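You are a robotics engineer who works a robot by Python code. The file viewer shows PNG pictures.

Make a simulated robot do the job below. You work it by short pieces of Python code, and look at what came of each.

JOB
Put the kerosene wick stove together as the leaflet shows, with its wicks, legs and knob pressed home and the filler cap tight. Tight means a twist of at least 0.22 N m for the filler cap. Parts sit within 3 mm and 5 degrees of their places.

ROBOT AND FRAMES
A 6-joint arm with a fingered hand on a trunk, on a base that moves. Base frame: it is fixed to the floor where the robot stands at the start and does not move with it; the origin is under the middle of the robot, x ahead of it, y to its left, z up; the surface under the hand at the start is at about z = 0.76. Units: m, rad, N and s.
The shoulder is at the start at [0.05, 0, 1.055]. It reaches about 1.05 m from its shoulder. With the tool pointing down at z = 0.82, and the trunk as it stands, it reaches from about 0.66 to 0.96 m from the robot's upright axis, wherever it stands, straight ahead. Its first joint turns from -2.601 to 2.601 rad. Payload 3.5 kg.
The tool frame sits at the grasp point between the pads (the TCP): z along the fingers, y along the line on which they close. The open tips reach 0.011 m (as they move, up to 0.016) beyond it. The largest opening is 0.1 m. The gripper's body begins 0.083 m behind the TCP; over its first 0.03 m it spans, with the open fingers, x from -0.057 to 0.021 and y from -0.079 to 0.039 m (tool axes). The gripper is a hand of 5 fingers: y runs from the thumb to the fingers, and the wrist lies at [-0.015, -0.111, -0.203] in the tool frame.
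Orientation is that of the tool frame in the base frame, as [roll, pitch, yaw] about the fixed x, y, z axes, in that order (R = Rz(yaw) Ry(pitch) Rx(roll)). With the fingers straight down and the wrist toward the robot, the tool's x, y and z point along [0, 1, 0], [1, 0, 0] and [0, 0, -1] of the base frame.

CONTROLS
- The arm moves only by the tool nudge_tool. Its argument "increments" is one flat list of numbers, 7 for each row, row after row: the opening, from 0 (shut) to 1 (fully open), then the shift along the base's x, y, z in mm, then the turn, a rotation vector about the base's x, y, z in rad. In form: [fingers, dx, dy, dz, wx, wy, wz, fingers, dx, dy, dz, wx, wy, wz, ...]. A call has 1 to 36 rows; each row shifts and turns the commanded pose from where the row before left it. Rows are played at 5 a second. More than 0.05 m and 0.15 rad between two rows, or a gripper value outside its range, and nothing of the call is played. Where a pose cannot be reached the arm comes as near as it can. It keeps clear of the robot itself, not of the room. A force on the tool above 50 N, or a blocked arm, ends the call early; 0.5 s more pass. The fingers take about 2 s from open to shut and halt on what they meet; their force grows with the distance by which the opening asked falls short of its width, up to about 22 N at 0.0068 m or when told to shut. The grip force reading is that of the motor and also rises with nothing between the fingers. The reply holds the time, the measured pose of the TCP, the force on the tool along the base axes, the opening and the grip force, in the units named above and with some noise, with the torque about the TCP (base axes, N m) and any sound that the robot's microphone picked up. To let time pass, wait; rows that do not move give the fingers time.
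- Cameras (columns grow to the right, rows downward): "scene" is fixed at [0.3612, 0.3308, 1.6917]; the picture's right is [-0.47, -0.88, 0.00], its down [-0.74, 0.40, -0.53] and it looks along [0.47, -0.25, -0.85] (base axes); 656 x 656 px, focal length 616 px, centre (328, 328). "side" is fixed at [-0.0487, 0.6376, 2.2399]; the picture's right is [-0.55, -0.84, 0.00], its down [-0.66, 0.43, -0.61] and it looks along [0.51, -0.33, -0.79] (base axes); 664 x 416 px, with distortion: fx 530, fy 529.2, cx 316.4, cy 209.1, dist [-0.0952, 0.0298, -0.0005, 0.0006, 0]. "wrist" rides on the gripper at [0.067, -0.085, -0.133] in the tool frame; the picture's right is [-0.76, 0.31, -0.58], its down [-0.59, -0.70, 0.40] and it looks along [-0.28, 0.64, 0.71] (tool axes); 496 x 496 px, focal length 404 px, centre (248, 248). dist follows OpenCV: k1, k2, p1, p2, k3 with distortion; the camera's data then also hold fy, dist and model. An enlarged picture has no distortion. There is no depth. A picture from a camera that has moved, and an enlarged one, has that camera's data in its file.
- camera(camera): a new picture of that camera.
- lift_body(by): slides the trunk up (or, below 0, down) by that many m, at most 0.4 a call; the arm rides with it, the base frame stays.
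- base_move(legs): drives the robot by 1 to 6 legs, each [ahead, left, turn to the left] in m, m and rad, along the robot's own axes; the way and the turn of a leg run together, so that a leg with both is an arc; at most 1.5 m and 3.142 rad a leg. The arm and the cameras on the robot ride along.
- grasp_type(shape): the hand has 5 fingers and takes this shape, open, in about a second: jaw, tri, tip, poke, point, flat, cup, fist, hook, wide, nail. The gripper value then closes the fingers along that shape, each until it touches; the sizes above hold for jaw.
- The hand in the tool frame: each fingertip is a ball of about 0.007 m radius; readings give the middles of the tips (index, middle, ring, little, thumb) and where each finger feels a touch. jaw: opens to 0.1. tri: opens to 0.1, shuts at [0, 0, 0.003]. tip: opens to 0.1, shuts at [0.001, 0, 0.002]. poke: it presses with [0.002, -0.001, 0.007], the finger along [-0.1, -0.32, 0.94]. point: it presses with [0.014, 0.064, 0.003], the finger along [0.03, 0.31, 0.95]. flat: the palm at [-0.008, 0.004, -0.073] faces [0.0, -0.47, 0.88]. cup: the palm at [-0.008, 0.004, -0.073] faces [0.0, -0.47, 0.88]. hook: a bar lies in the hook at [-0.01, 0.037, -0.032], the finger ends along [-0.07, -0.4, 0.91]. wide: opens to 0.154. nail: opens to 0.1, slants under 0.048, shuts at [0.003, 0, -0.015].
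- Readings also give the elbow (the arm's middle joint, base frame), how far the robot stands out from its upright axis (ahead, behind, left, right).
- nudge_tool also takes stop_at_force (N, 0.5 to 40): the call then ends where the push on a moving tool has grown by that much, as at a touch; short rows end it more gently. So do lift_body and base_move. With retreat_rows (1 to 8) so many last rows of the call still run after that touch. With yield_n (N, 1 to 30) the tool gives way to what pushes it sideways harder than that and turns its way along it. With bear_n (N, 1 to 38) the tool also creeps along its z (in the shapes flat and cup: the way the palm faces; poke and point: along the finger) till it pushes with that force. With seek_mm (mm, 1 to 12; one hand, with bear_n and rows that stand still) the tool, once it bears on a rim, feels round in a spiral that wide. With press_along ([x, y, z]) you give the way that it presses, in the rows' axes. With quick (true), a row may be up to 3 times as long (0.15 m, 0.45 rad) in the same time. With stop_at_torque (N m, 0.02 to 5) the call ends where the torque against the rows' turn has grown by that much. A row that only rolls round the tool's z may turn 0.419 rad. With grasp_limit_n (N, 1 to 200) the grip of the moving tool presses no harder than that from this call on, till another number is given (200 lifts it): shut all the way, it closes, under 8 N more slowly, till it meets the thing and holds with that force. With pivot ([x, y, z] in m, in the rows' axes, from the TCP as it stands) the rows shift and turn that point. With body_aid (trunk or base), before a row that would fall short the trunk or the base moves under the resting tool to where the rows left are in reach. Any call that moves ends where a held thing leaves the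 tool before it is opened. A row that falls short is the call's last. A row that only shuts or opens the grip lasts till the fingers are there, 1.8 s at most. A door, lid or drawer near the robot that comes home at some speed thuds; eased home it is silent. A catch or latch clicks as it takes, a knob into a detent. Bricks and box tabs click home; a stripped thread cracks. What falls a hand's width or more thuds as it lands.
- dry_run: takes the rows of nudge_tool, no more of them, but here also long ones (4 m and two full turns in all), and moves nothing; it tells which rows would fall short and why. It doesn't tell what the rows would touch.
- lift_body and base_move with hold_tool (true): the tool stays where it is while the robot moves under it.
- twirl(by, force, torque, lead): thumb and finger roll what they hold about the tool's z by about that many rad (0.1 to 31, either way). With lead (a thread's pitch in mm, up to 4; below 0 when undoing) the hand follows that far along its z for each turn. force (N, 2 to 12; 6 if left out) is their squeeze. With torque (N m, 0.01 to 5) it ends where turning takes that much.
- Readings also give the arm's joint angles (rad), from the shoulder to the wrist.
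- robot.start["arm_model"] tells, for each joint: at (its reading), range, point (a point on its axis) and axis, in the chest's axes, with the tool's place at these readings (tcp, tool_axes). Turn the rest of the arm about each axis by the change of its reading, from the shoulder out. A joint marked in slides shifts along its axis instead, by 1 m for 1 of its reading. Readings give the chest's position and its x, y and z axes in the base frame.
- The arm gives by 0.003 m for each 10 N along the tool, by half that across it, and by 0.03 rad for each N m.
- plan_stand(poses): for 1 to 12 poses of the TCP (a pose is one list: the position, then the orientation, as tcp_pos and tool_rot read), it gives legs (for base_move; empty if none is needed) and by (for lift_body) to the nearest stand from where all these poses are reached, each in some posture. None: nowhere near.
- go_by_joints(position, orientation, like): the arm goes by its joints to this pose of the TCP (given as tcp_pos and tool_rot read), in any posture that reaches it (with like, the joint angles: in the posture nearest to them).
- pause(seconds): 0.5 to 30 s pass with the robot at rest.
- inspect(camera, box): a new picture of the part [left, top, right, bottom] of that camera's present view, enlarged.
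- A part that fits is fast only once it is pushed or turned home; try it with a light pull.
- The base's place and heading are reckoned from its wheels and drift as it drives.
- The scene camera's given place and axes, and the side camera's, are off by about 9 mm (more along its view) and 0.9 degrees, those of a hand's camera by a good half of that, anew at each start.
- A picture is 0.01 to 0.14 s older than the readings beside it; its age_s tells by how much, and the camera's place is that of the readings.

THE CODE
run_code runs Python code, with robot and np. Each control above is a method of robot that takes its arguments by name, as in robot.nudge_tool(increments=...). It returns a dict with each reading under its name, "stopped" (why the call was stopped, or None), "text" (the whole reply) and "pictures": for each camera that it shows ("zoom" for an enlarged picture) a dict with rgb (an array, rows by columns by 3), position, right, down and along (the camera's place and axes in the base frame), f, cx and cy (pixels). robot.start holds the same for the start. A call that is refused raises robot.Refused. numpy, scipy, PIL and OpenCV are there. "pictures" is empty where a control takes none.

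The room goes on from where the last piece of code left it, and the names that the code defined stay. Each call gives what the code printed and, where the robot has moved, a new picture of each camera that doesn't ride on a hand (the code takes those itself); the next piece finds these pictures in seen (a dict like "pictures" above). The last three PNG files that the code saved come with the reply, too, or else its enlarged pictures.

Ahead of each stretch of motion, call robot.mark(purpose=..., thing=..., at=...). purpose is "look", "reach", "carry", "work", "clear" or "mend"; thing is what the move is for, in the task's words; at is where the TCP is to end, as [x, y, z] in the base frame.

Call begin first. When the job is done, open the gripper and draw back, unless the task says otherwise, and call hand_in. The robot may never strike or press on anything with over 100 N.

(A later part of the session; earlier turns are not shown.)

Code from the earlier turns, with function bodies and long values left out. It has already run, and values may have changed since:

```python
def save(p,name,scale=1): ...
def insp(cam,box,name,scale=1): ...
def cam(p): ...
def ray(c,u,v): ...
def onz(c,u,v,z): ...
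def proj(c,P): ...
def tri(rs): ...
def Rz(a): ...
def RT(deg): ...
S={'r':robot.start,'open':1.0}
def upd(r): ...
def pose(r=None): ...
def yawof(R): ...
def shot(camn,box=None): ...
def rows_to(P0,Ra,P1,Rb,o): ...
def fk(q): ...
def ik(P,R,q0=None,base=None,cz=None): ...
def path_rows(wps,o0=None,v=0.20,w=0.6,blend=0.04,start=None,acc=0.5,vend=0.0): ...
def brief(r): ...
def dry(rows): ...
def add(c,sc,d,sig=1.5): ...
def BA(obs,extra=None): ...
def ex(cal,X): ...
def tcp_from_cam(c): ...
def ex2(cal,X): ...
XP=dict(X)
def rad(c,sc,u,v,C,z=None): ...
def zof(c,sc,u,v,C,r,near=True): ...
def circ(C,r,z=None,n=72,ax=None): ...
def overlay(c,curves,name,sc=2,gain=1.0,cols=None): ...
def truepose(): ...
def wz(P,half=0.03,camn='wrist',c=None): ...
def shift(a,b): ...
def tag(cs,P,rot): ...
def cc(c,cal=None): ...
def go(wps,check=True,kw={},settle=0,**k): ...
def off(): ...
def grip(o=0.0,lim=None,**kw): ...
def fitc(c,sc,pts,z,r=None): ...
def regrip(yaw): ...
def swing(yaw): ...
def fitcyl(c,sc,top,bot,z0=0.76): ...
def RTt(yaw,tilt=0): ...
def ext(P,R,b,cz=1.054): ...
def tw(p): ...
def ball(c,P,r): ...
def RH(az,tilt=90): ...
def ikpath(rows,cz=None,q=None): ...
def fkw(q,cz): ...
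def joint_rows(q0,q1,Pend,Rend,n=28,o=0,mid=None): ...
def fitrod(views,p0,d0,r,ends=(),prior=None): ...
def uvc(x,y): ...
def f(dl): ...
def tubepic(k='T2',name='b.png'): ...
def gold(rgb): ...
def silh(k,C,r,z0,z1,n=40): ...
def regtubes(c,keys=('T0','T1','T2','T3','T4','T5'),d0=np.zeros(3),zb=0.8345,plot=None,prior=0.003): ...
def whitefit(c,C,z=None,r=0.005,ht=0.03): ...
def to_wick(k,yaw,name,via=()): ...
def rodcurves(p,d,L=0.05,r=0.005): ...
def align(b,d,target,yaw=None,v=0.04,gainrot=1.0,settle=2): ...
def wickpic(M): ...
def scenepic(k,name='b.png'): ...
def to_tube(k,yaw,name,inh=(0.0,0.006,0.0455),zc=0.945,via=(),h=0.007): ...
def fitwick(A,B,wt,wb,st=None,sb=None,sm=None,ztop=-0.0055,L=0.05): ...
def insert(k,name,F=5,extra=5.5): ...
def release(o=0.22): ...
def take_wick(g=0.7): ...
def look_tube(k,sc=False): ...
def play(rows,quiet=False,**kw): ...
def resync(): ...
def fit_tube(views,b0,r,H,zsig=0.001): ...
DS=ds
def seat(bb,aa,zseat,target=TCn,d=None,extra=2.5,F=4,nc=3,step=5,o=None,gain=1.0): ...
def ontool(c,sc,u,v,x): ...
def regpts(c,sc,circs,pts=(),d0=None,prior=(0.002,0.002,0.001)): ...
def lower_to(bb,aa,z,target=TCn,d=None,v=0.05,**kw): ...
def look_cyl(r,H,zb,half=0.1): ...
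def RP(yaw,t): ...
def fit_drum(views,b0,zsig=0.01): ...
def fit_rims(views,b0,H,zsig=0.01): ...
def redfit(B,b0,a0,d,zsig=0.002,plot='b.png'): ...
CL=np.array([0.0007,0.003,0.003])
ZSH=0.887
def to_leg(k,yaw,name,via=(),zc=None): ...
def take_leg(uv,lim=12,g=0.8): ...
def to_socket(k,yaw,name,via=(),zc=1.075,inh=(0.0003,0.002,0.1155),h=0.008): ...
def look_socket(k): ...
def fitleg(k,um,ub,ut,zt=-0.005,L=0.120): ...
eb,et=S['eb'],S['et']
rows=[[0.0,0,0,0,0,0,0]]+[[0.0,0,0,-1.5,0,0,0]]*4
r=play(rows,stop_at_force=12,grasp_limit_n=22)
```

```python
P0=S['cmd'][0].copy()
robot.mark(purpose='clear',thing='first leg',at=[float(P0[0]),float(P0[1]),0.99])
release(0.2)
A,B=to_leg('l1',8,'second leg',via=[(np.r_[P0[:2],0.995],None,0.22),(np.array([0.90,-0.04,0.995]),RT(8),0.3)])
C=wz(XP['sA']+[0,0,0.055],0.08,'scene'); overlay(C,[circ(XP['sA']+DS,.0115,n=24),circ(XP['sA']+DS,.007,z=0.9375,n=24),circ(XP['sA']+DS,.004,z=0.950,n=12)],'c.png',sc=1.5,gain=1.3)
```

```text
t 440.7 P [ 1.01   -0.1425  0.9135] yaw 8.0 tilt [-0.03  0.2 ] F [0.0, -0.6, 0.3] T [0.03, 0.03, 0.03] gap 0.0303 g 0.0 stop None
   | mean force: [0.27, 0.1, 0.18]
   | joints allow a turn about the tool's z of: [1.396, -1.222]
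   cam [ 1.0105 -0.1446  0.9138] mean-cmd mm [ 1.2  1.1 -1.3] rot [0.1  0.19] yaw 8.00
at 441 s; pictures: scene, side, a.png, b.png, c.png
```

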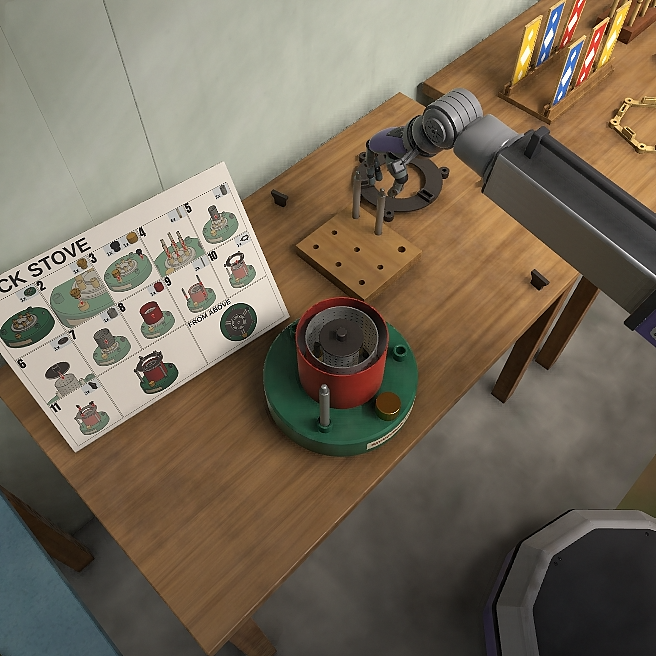

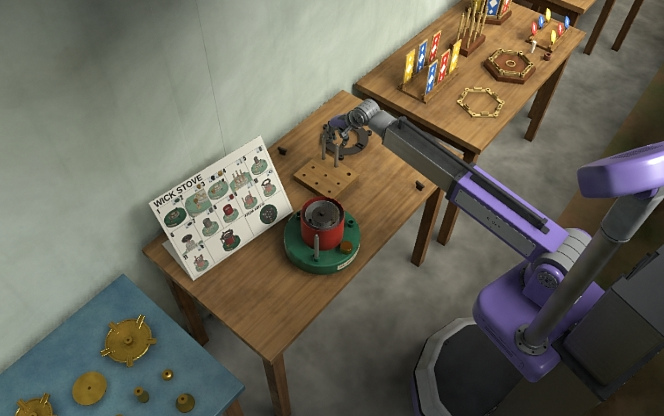

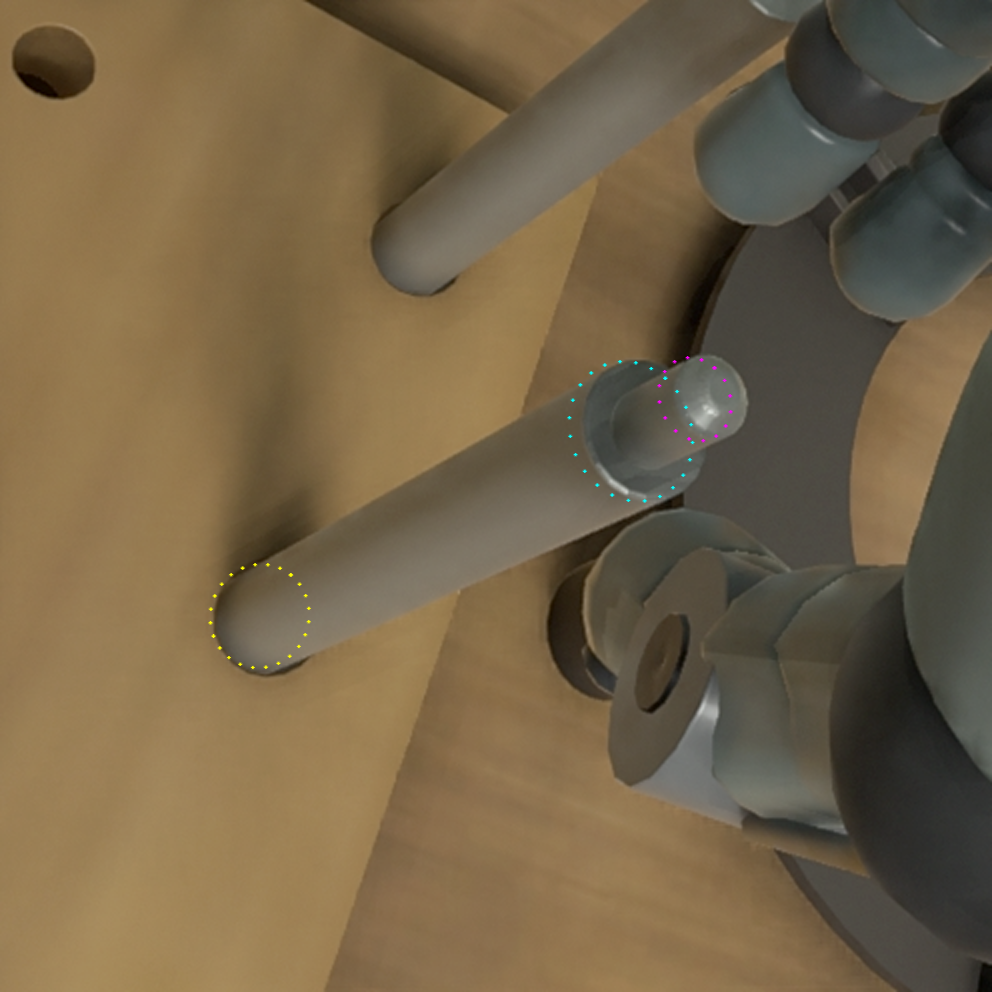

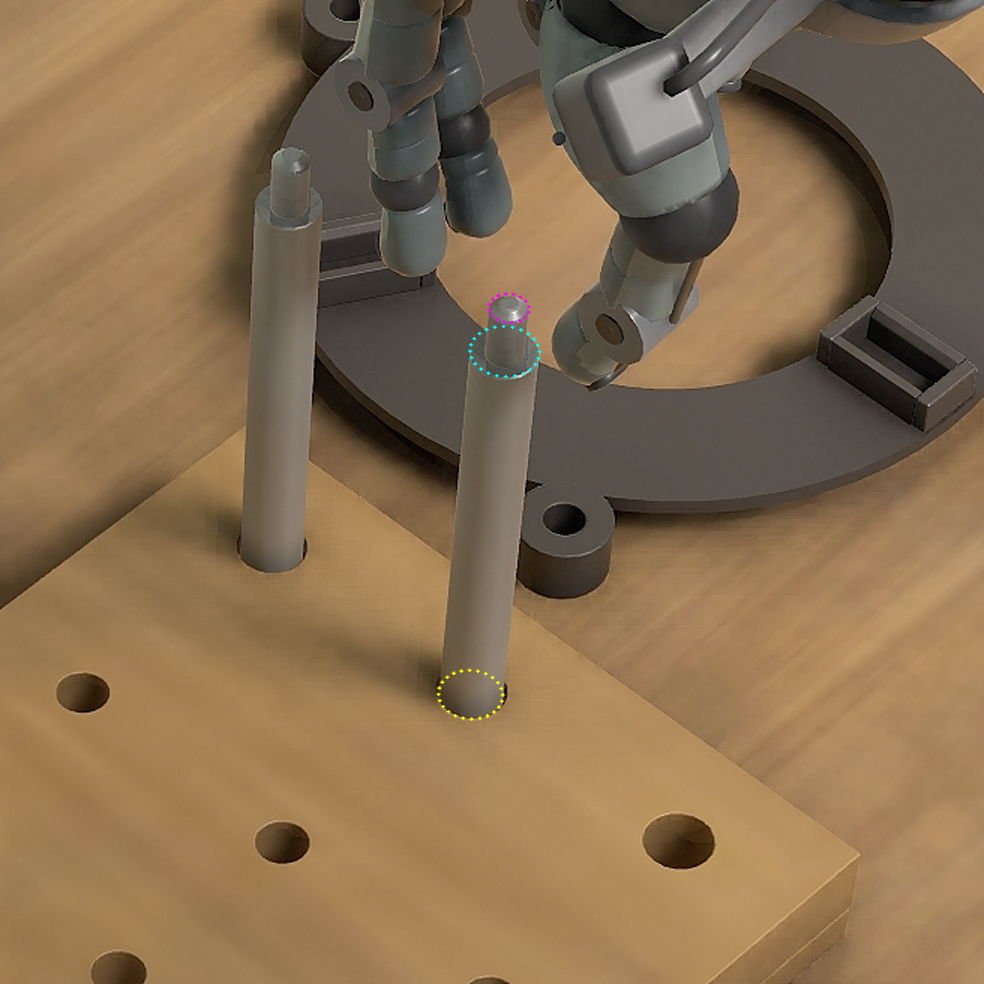

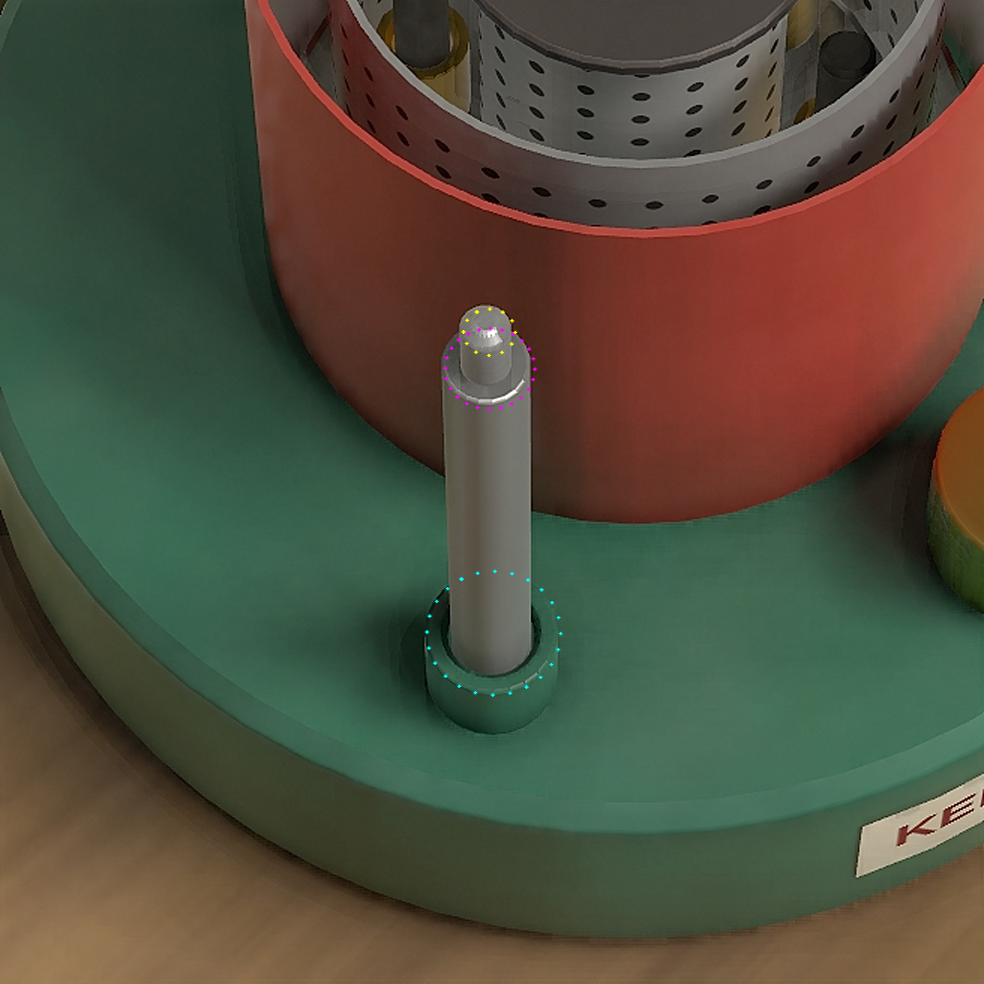

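```python
def take_leg(uv,lim=16,g=0.8,o=0.04):
    R=S['R']; wn=onz(cc(A),uv[0]/2,uv[1]/2,ZSH); Pt,Rt=S['true']; print('leg',wn,'in tool',Rt.T@(wn-Pt))
    T=wn+[0,0,-0.008]-R@CL; dl=T-Pt; dl[:2]*=g; dl[2]=T[2]-S['mean'][2]; print('dl',dl*1000)
    go([(S['cmd'][0]+dl,R,0.24)],v=0.08)
    r=play([[o,0,0,0,0,0,0]]*3,grasp_limit_n=lim); print(r['fingertips'][0],r['fingertips'][1],r['fingertips'][4])
    S['wn']=wn; A2=wz(wn+[0,0,-0.03],0.055); overlay(A2,[circ(wn,.007,n=24),circ(wn,.004,z=ZSH+0.012,n=16),circ(wn,.007,z=.783,n=24)],'a.png',sc=2,gain=1.3); return A2
print(CL)
A2=take_leg((644,430))
```

```text
[0.0007 0.003  0.003 ]
leg [ 1.0129 -0.1445  0.887 ] in tool [-0.0003  0.0024  0.0268]
dl [ -0.4142  -0.8355 -31.6521]
t 441.8 P [ 1.0103 -0.1448  0.8823] yaw 8.0 tilt [-0.03  0.2 ] F [-0.2, -0.6, -0.3] T [0.0, 0.02, -0.01] gap 0.0246 g 0.0 stop None
   | joints allow a turn about the tool's z of: [1.396, -1.222]
   cam [ 1.0106 -0.1447  0.8814] mean-cmd mm [ 1.5  0.4 -1.1] rot [-0.09  0.23] yaw 7.94
t 443.8 P [ 1.0104 -0.1448  0.8825] yaw 8.0 tilt [-0.03  0.2 ] F [0.0, -0.2, 0.0] T [-0.02, -0.02, 0.0] gap 0.0081 g 9.6 stop None
   | mean force: [0.21, -0.01, 0.17]
   | touch: [[0.0061, 0.0076, 0.0031], [-0.0038, 0.0044, 0.0014], -, -, [0.0004, -0.0042, 0.002]]
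   | joints allow a turn about the tool's z of: [1.396, -1.222]
   cam [ 1.0107 -0.1446  0.8816] mean-cmd mm [ 1.1  0.3 -0.6] rot [-0.09  0.2 ] yaw 7.94
[0.009, 0.0123, 0.0025] [-0.0098, 0.0056, 0.0025] [0.0006, -0.0103, 0.0021]
at 444 s; pictures: scene, side, a.png
```

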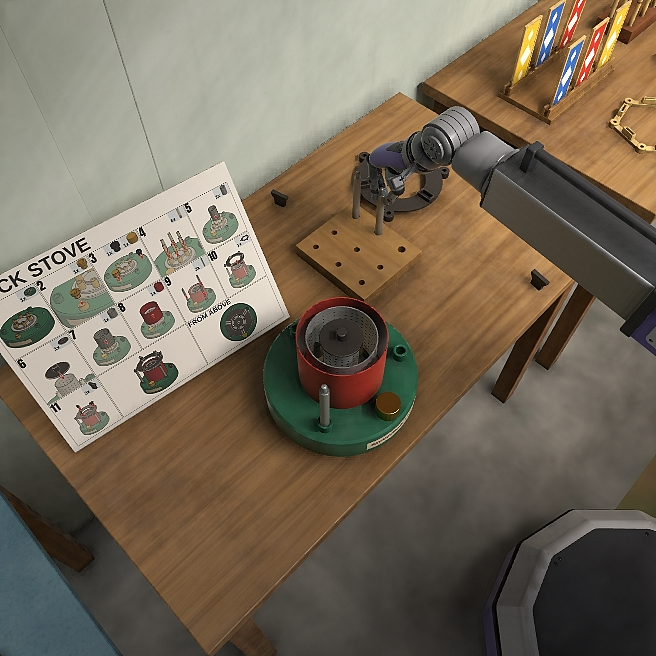

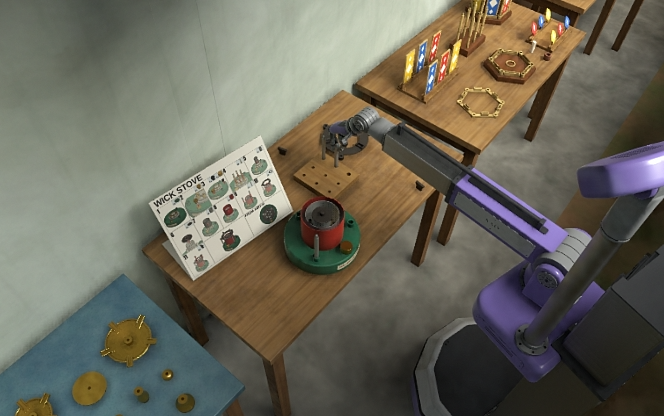

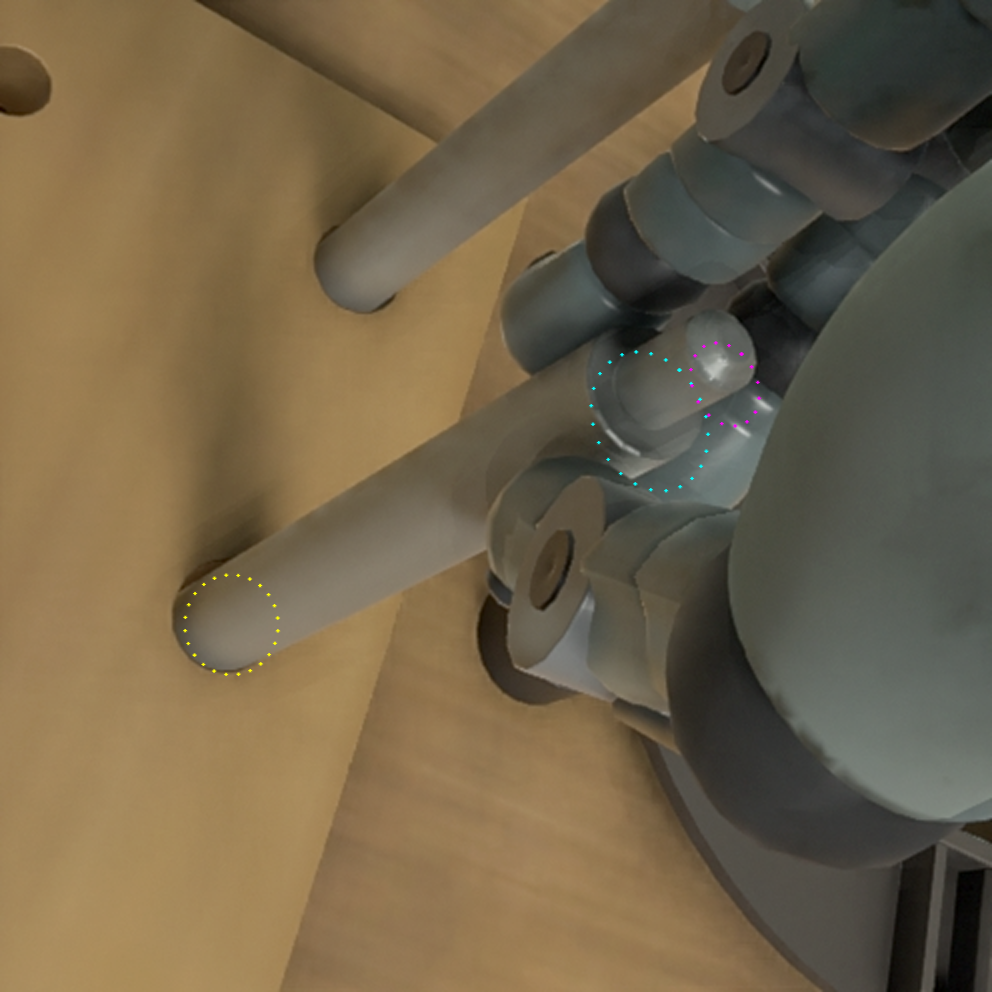

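```python
A,B=to_socket('sC',8,'second leg',zc=0.995,inh=(0.0015,0.003,0.1155),h=0.006)
```

```text
t 447.9 P [0.8599 0.1078 0.9576] yaw 8.0 tilt [-0.03  0.2 ] F [0.3, -0.2, -0.1] T [-0.01, -0.01, -0.03] gap 0.0056 g 7.9 stop None
   | mean force: [-0.05, -0.14, -0.58]
   | touch: [[0.0071, 0.0078, 0.0031], [-0.0039, 0.0039, 0.0031], -, -, [0.0004, -0.0053, 0.0031]]
   | joints allow a turn about the tool's z of: [1.396, -1.571]
   cam [0.8602 0.1066 0.9583] mean-cmd mm [-1.9 -0.5 -0.4] rot [-0.04  0.14] yaw 8.05
[0.009, 0.0123, 0.0025] [-0.0089, 0.0074, 0.0026] [-0.0005, -0.0104, 0.0037]
at 448 s; pictures: scene, side, a.png, c.png, b.png
```

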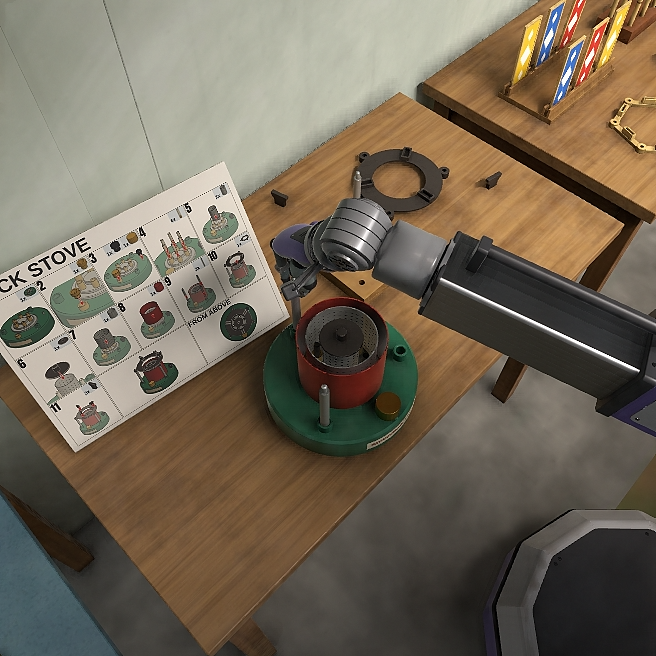

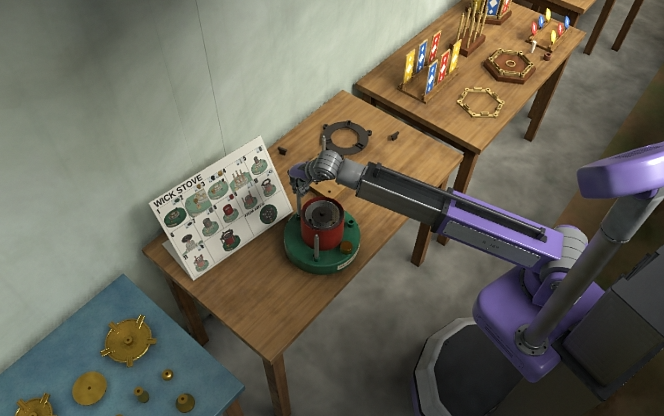

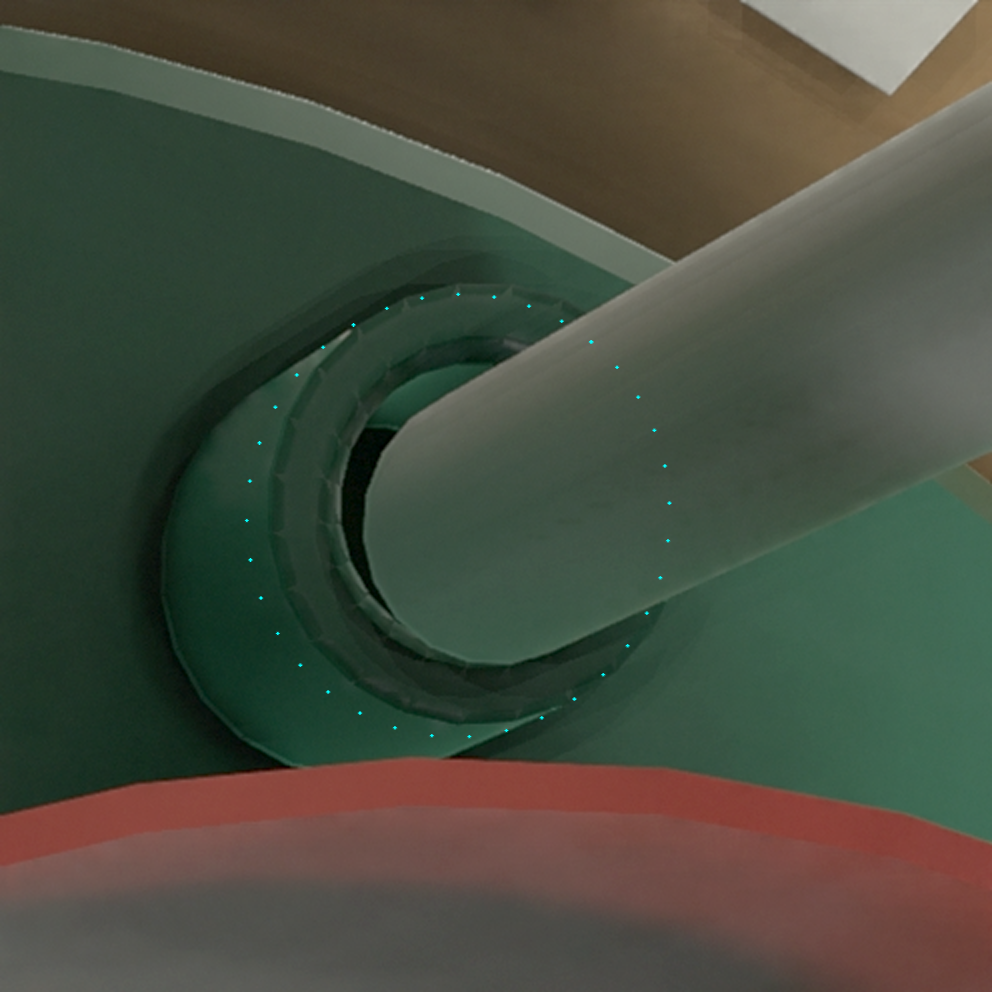

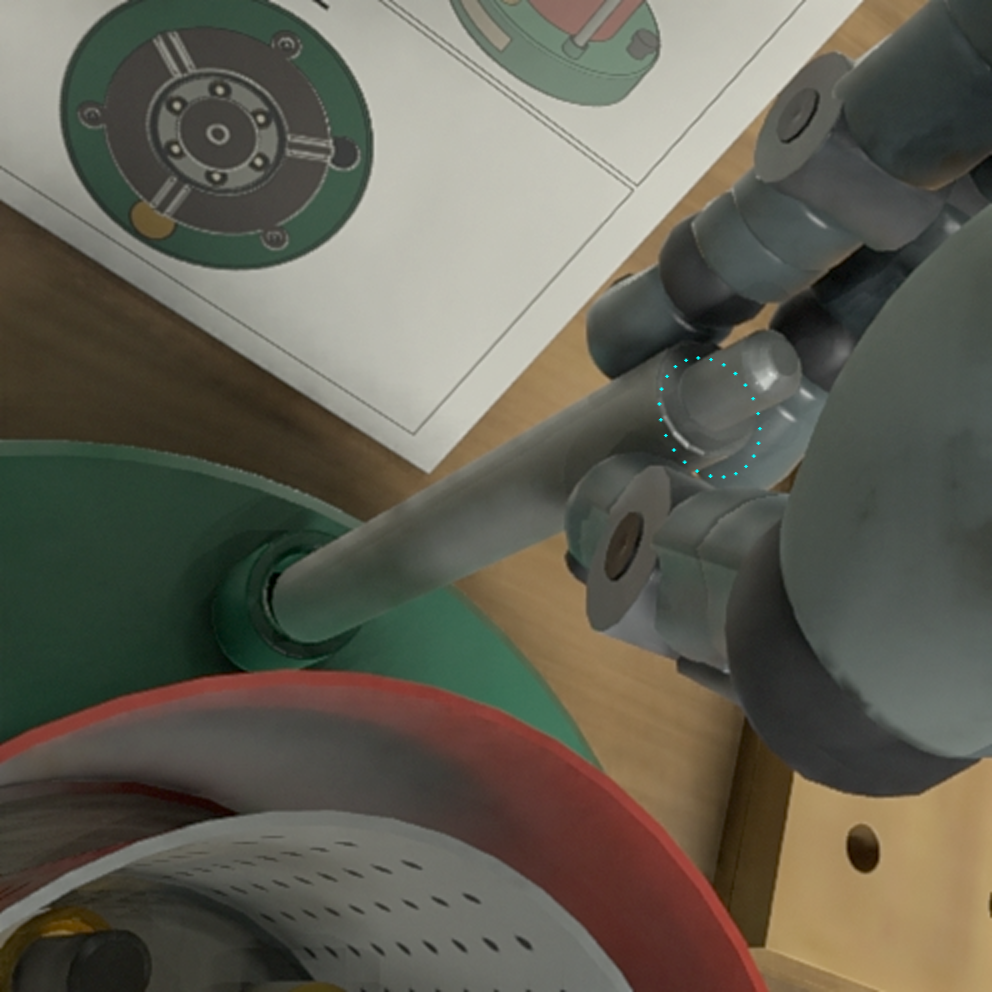

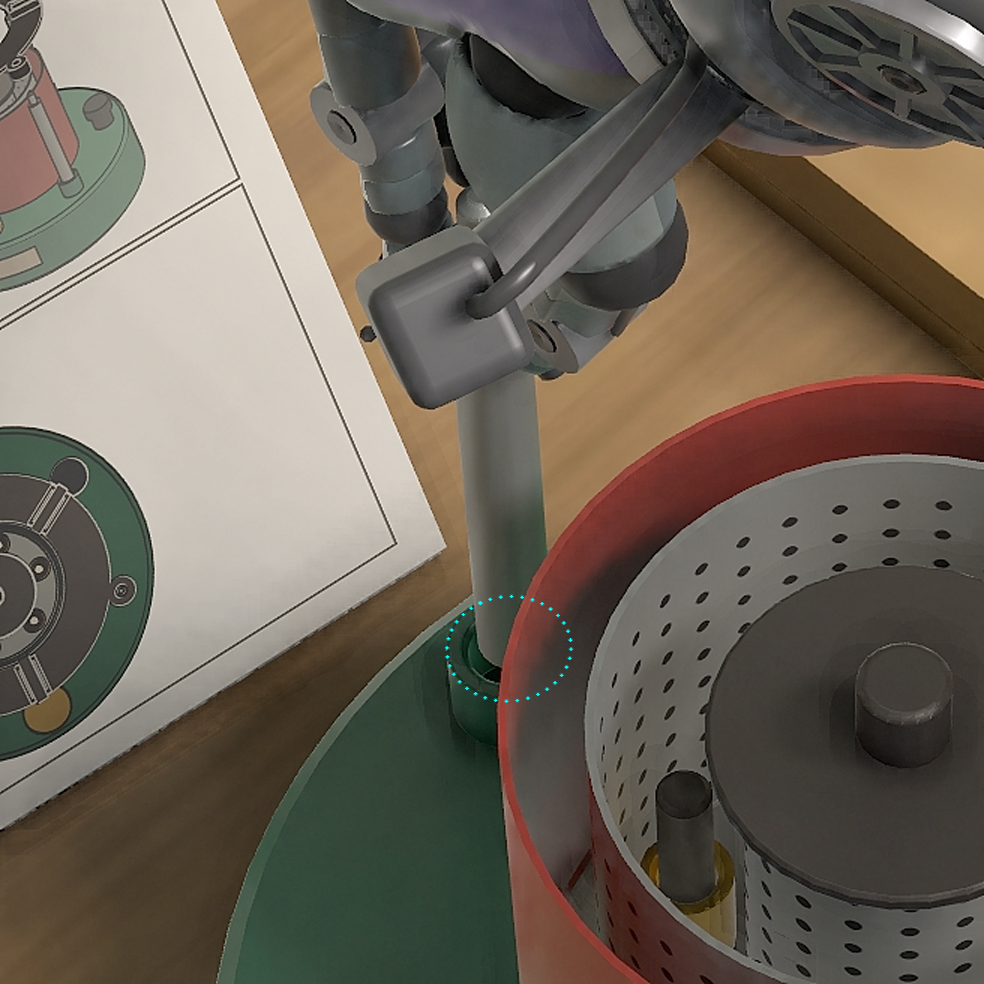

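```python
fitleg('sC',(477,503),(492,531),(712,400),zt=-0.0048)
```

```text
socket d [ 0.0014  0.0003 -0.0006] top in tool [ 0.0008  0.0041 -0.0048] foot in tool [0.002  0.0029 0.1152] foot-mouth [-2.9091 -0.4214  6.0126] top-mouth [ -1.2735  -1.3356 125.9979]
at 448 s; pictures: a.png
```

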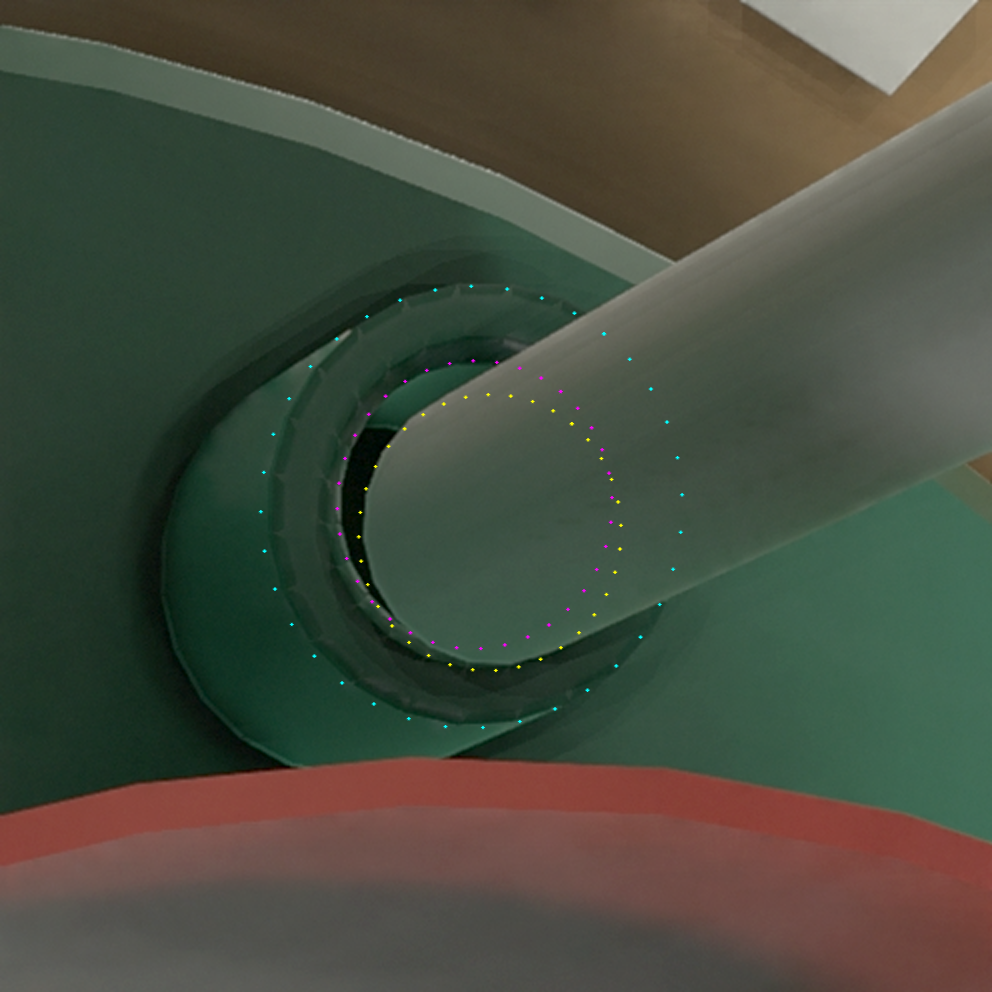

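```python
def enter(k,o=0.04,depth=8):
    eb,et=S['eb'],S['et']; n=int(np.ceil((eb[2]+depth-2)/2.5)); dz=(eb[2]+depth-2)/n
    rows=[[o,-eb[0],-eb[1],-min(2,max(eb[2]-3,0)),0,0,0],[o,0,0,-(2-min(2,max(eb[2]-3,0))),0,0,0]]+[[o,0,0,-dz,0,0,0]]*n
    r=play(rows,stop_at_force=3); return look_socket(k)
A,B=enter('sC')
```

```text
t 449.9 P [0.8656 0.1071 0.9442] yaw 8.0 tilt [-0.03  0.2 ] F [-1.3, 1.1, -0.5] T [0.02, -0.01, -0.04] gap 0.0069 g 9.1 stop None
   | touch: [[0.0057, 0.008, 0.0032], [-0.0041, 0.0053, 0.002], -, -, [0.001, -0.0045, 0.0033]]
   | joints allow a turn about the tool's z of: [1.396, -1.571]
   cam [0.8665 0.1075 0.9445] mean-cmd mm [ 1.7 -0.6  0.1] rot [-0.01  0.16] yaw 7.92
at 450 s; pictures: scene, side, a.png, c.png, b.png
```

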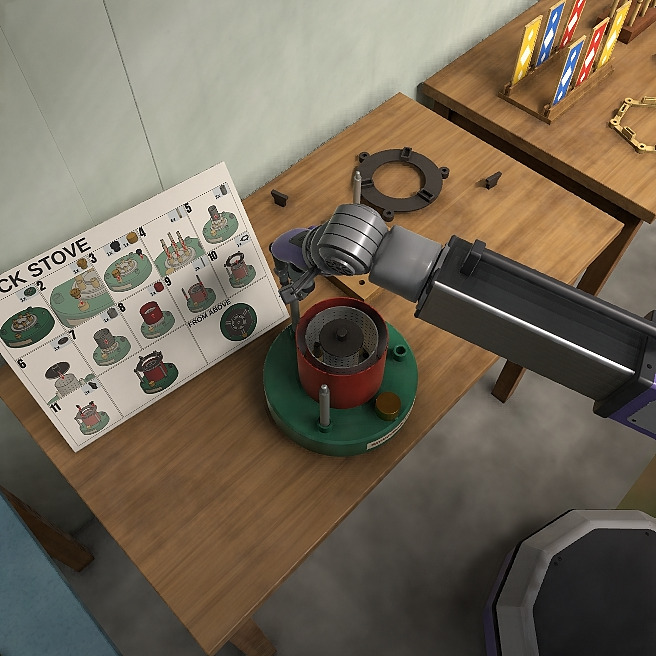

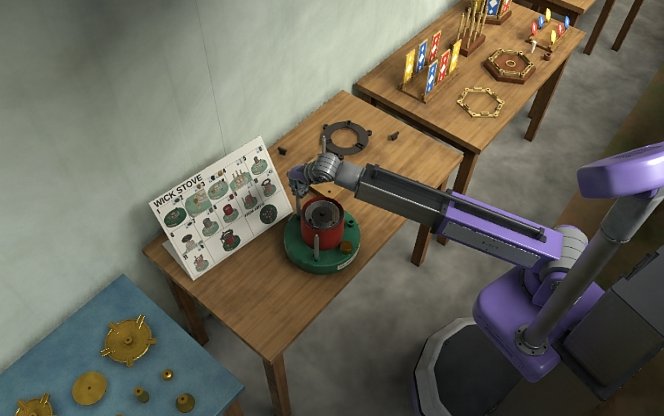

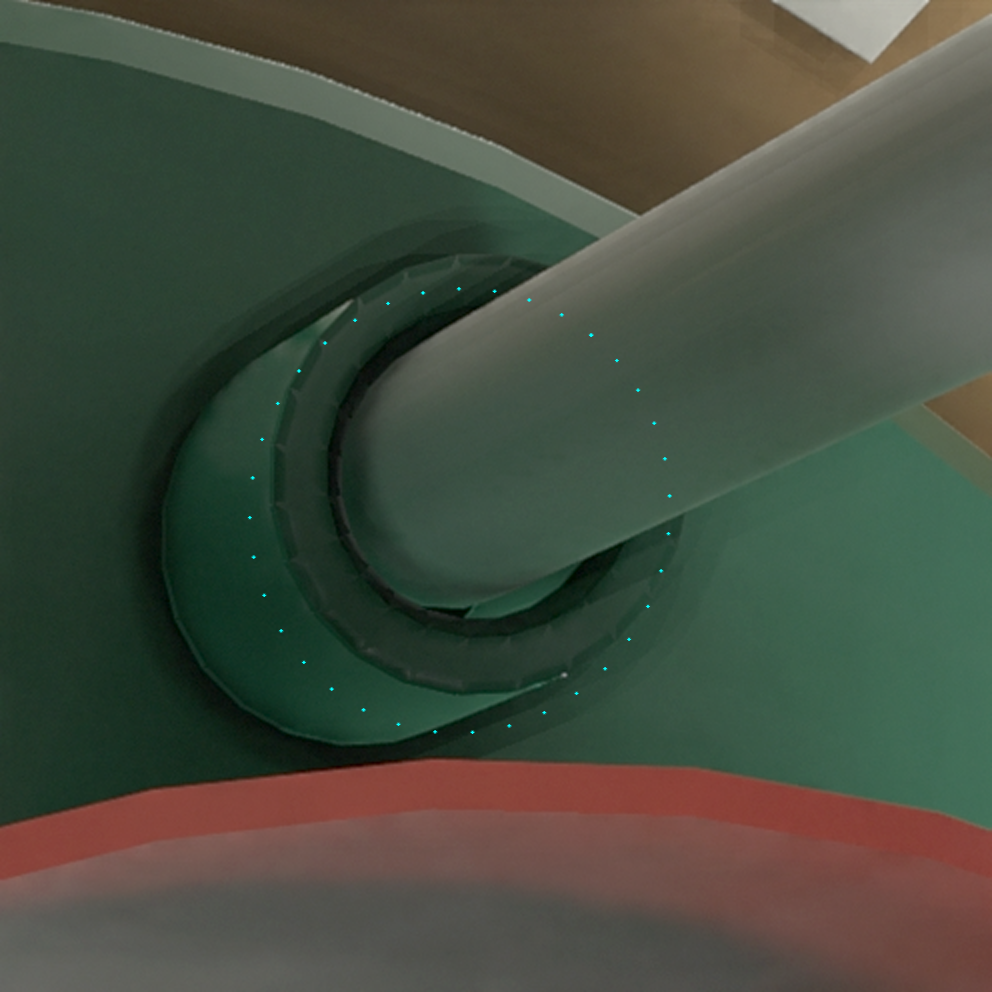

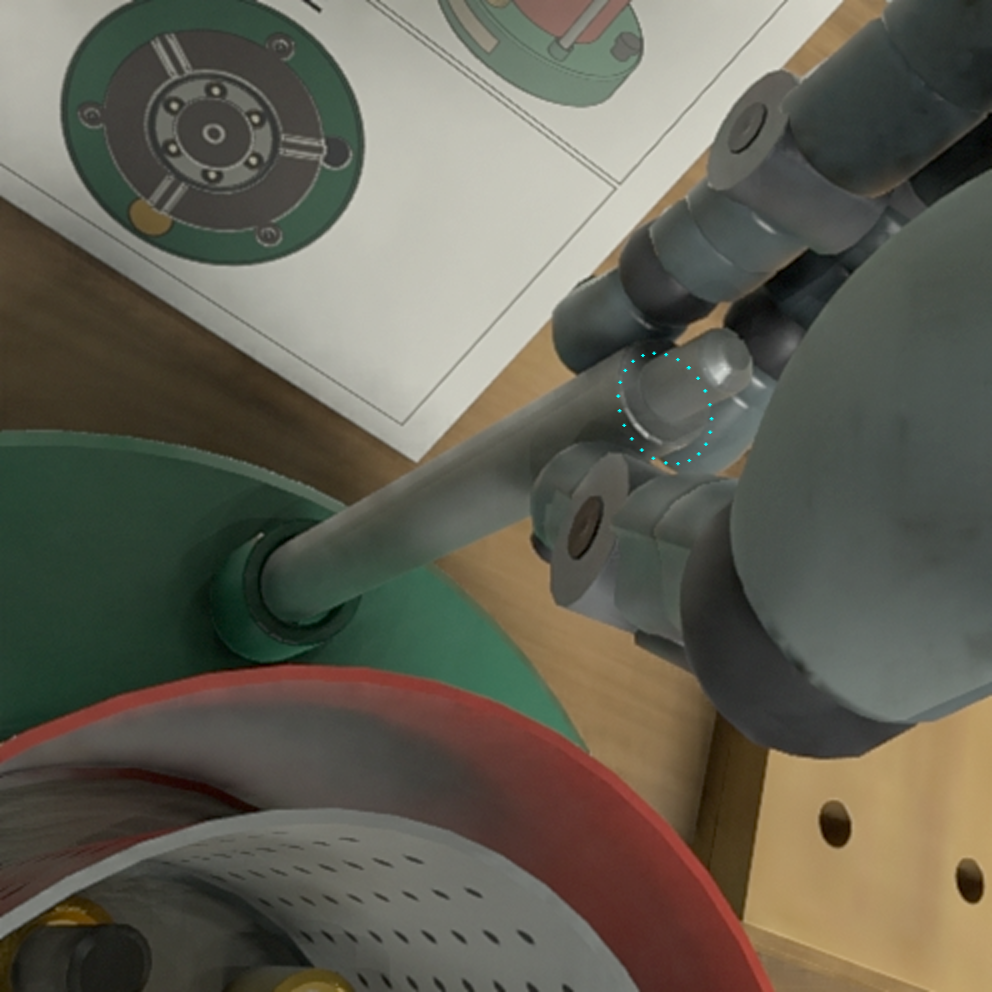

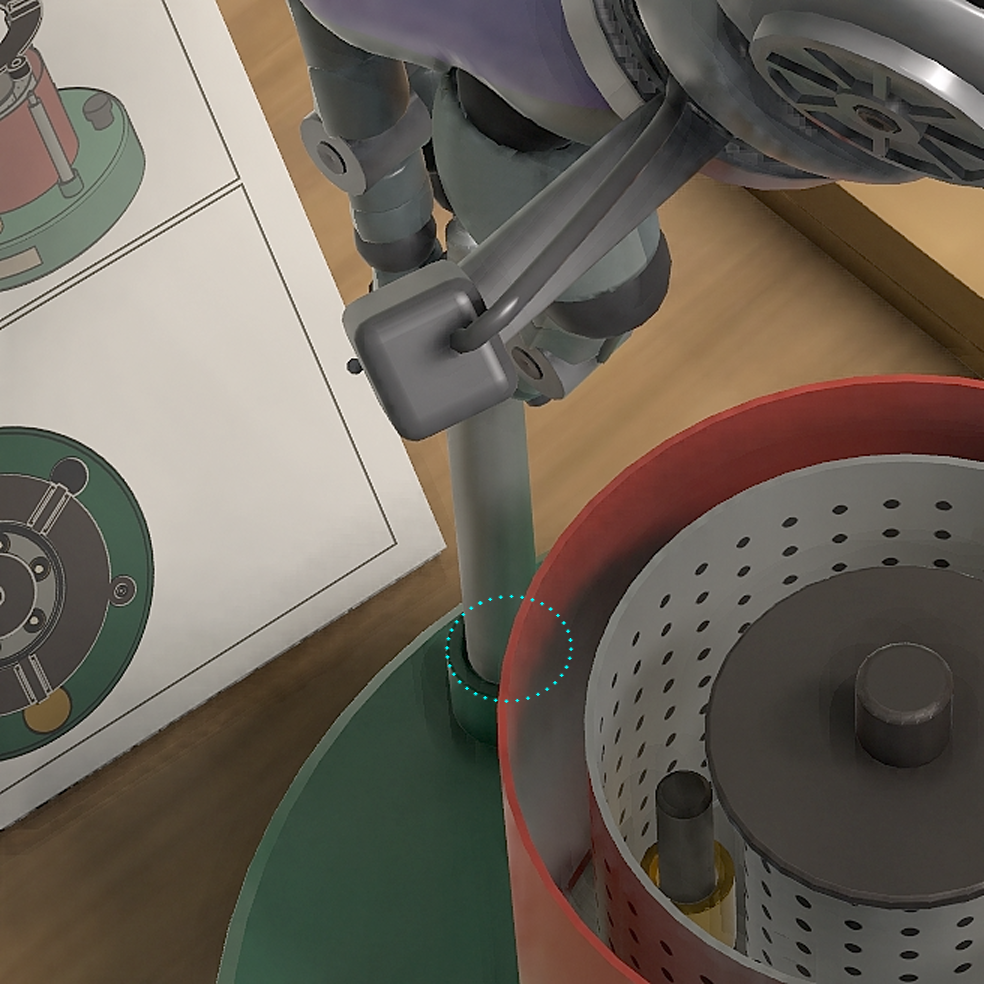

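```python
def press_leg(k,name,dxy,zs=0.9335):
    P0=S['cmd'][0]; robot.mark(purpose='work',thing=name,at=[float(P0[0]+dxy[0]/1000),float(P0[1]+dxy[1]/1000),0.931])
    d=(S['mean'][2]-zs)*1000; n=int(np.ceil(d/2.5))
    rows=[[0.04,dxy[0]/2,dxy[1]/2,-d/n,0,0,0]]*2+[[0.04,0,0,-d/n,0,0,0]]*(n-2)+[[0,0,0,-1,0,0,0]]+[[0,0,0,-1.5,0,0,0]]*5
    r=play(rows,stop_at_force=12,grasp_limit_n=22); return r
r=press_leg('sC','second leg',(-2.4,0.9)); A,B=look_socket('sC')
```

```text
t 452.7 P [0.8648 0.1071 0.9322] yaw 7.7 tilt [ 0.08 -0.14] F [-2.1, -2.8, 2.3] T [0.01, 0.0, -0.07] gap 0.0037 g 21.8 stop stopped in row 11: the force on the tool changed by as much as was asked; the commanded pose now lies on the row's line, as far along as the tool got
   | touch: [[0.006, 0.0103, 0.0033], [-0.004, 0.0026, -0.001], -, -, [0.0012, -0.0031, 0.0016]]
   | joints allow a turn about the tool's z of: [1.396, -1.571]
   | heard: snap
   | stopped in row 11: the force on the tool changed by as much as was asked; the commanded pose now lies on the row's line, as far along as the tool got
   cam [0.8625 0.1069 0.9312] mean-cmd mm [ 1.2 -1.6  6.8] rot [ 0.08 -0.17] yaw 7.66
at 453 s; pictures: scene, side, a.png, c.png, b.png
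```

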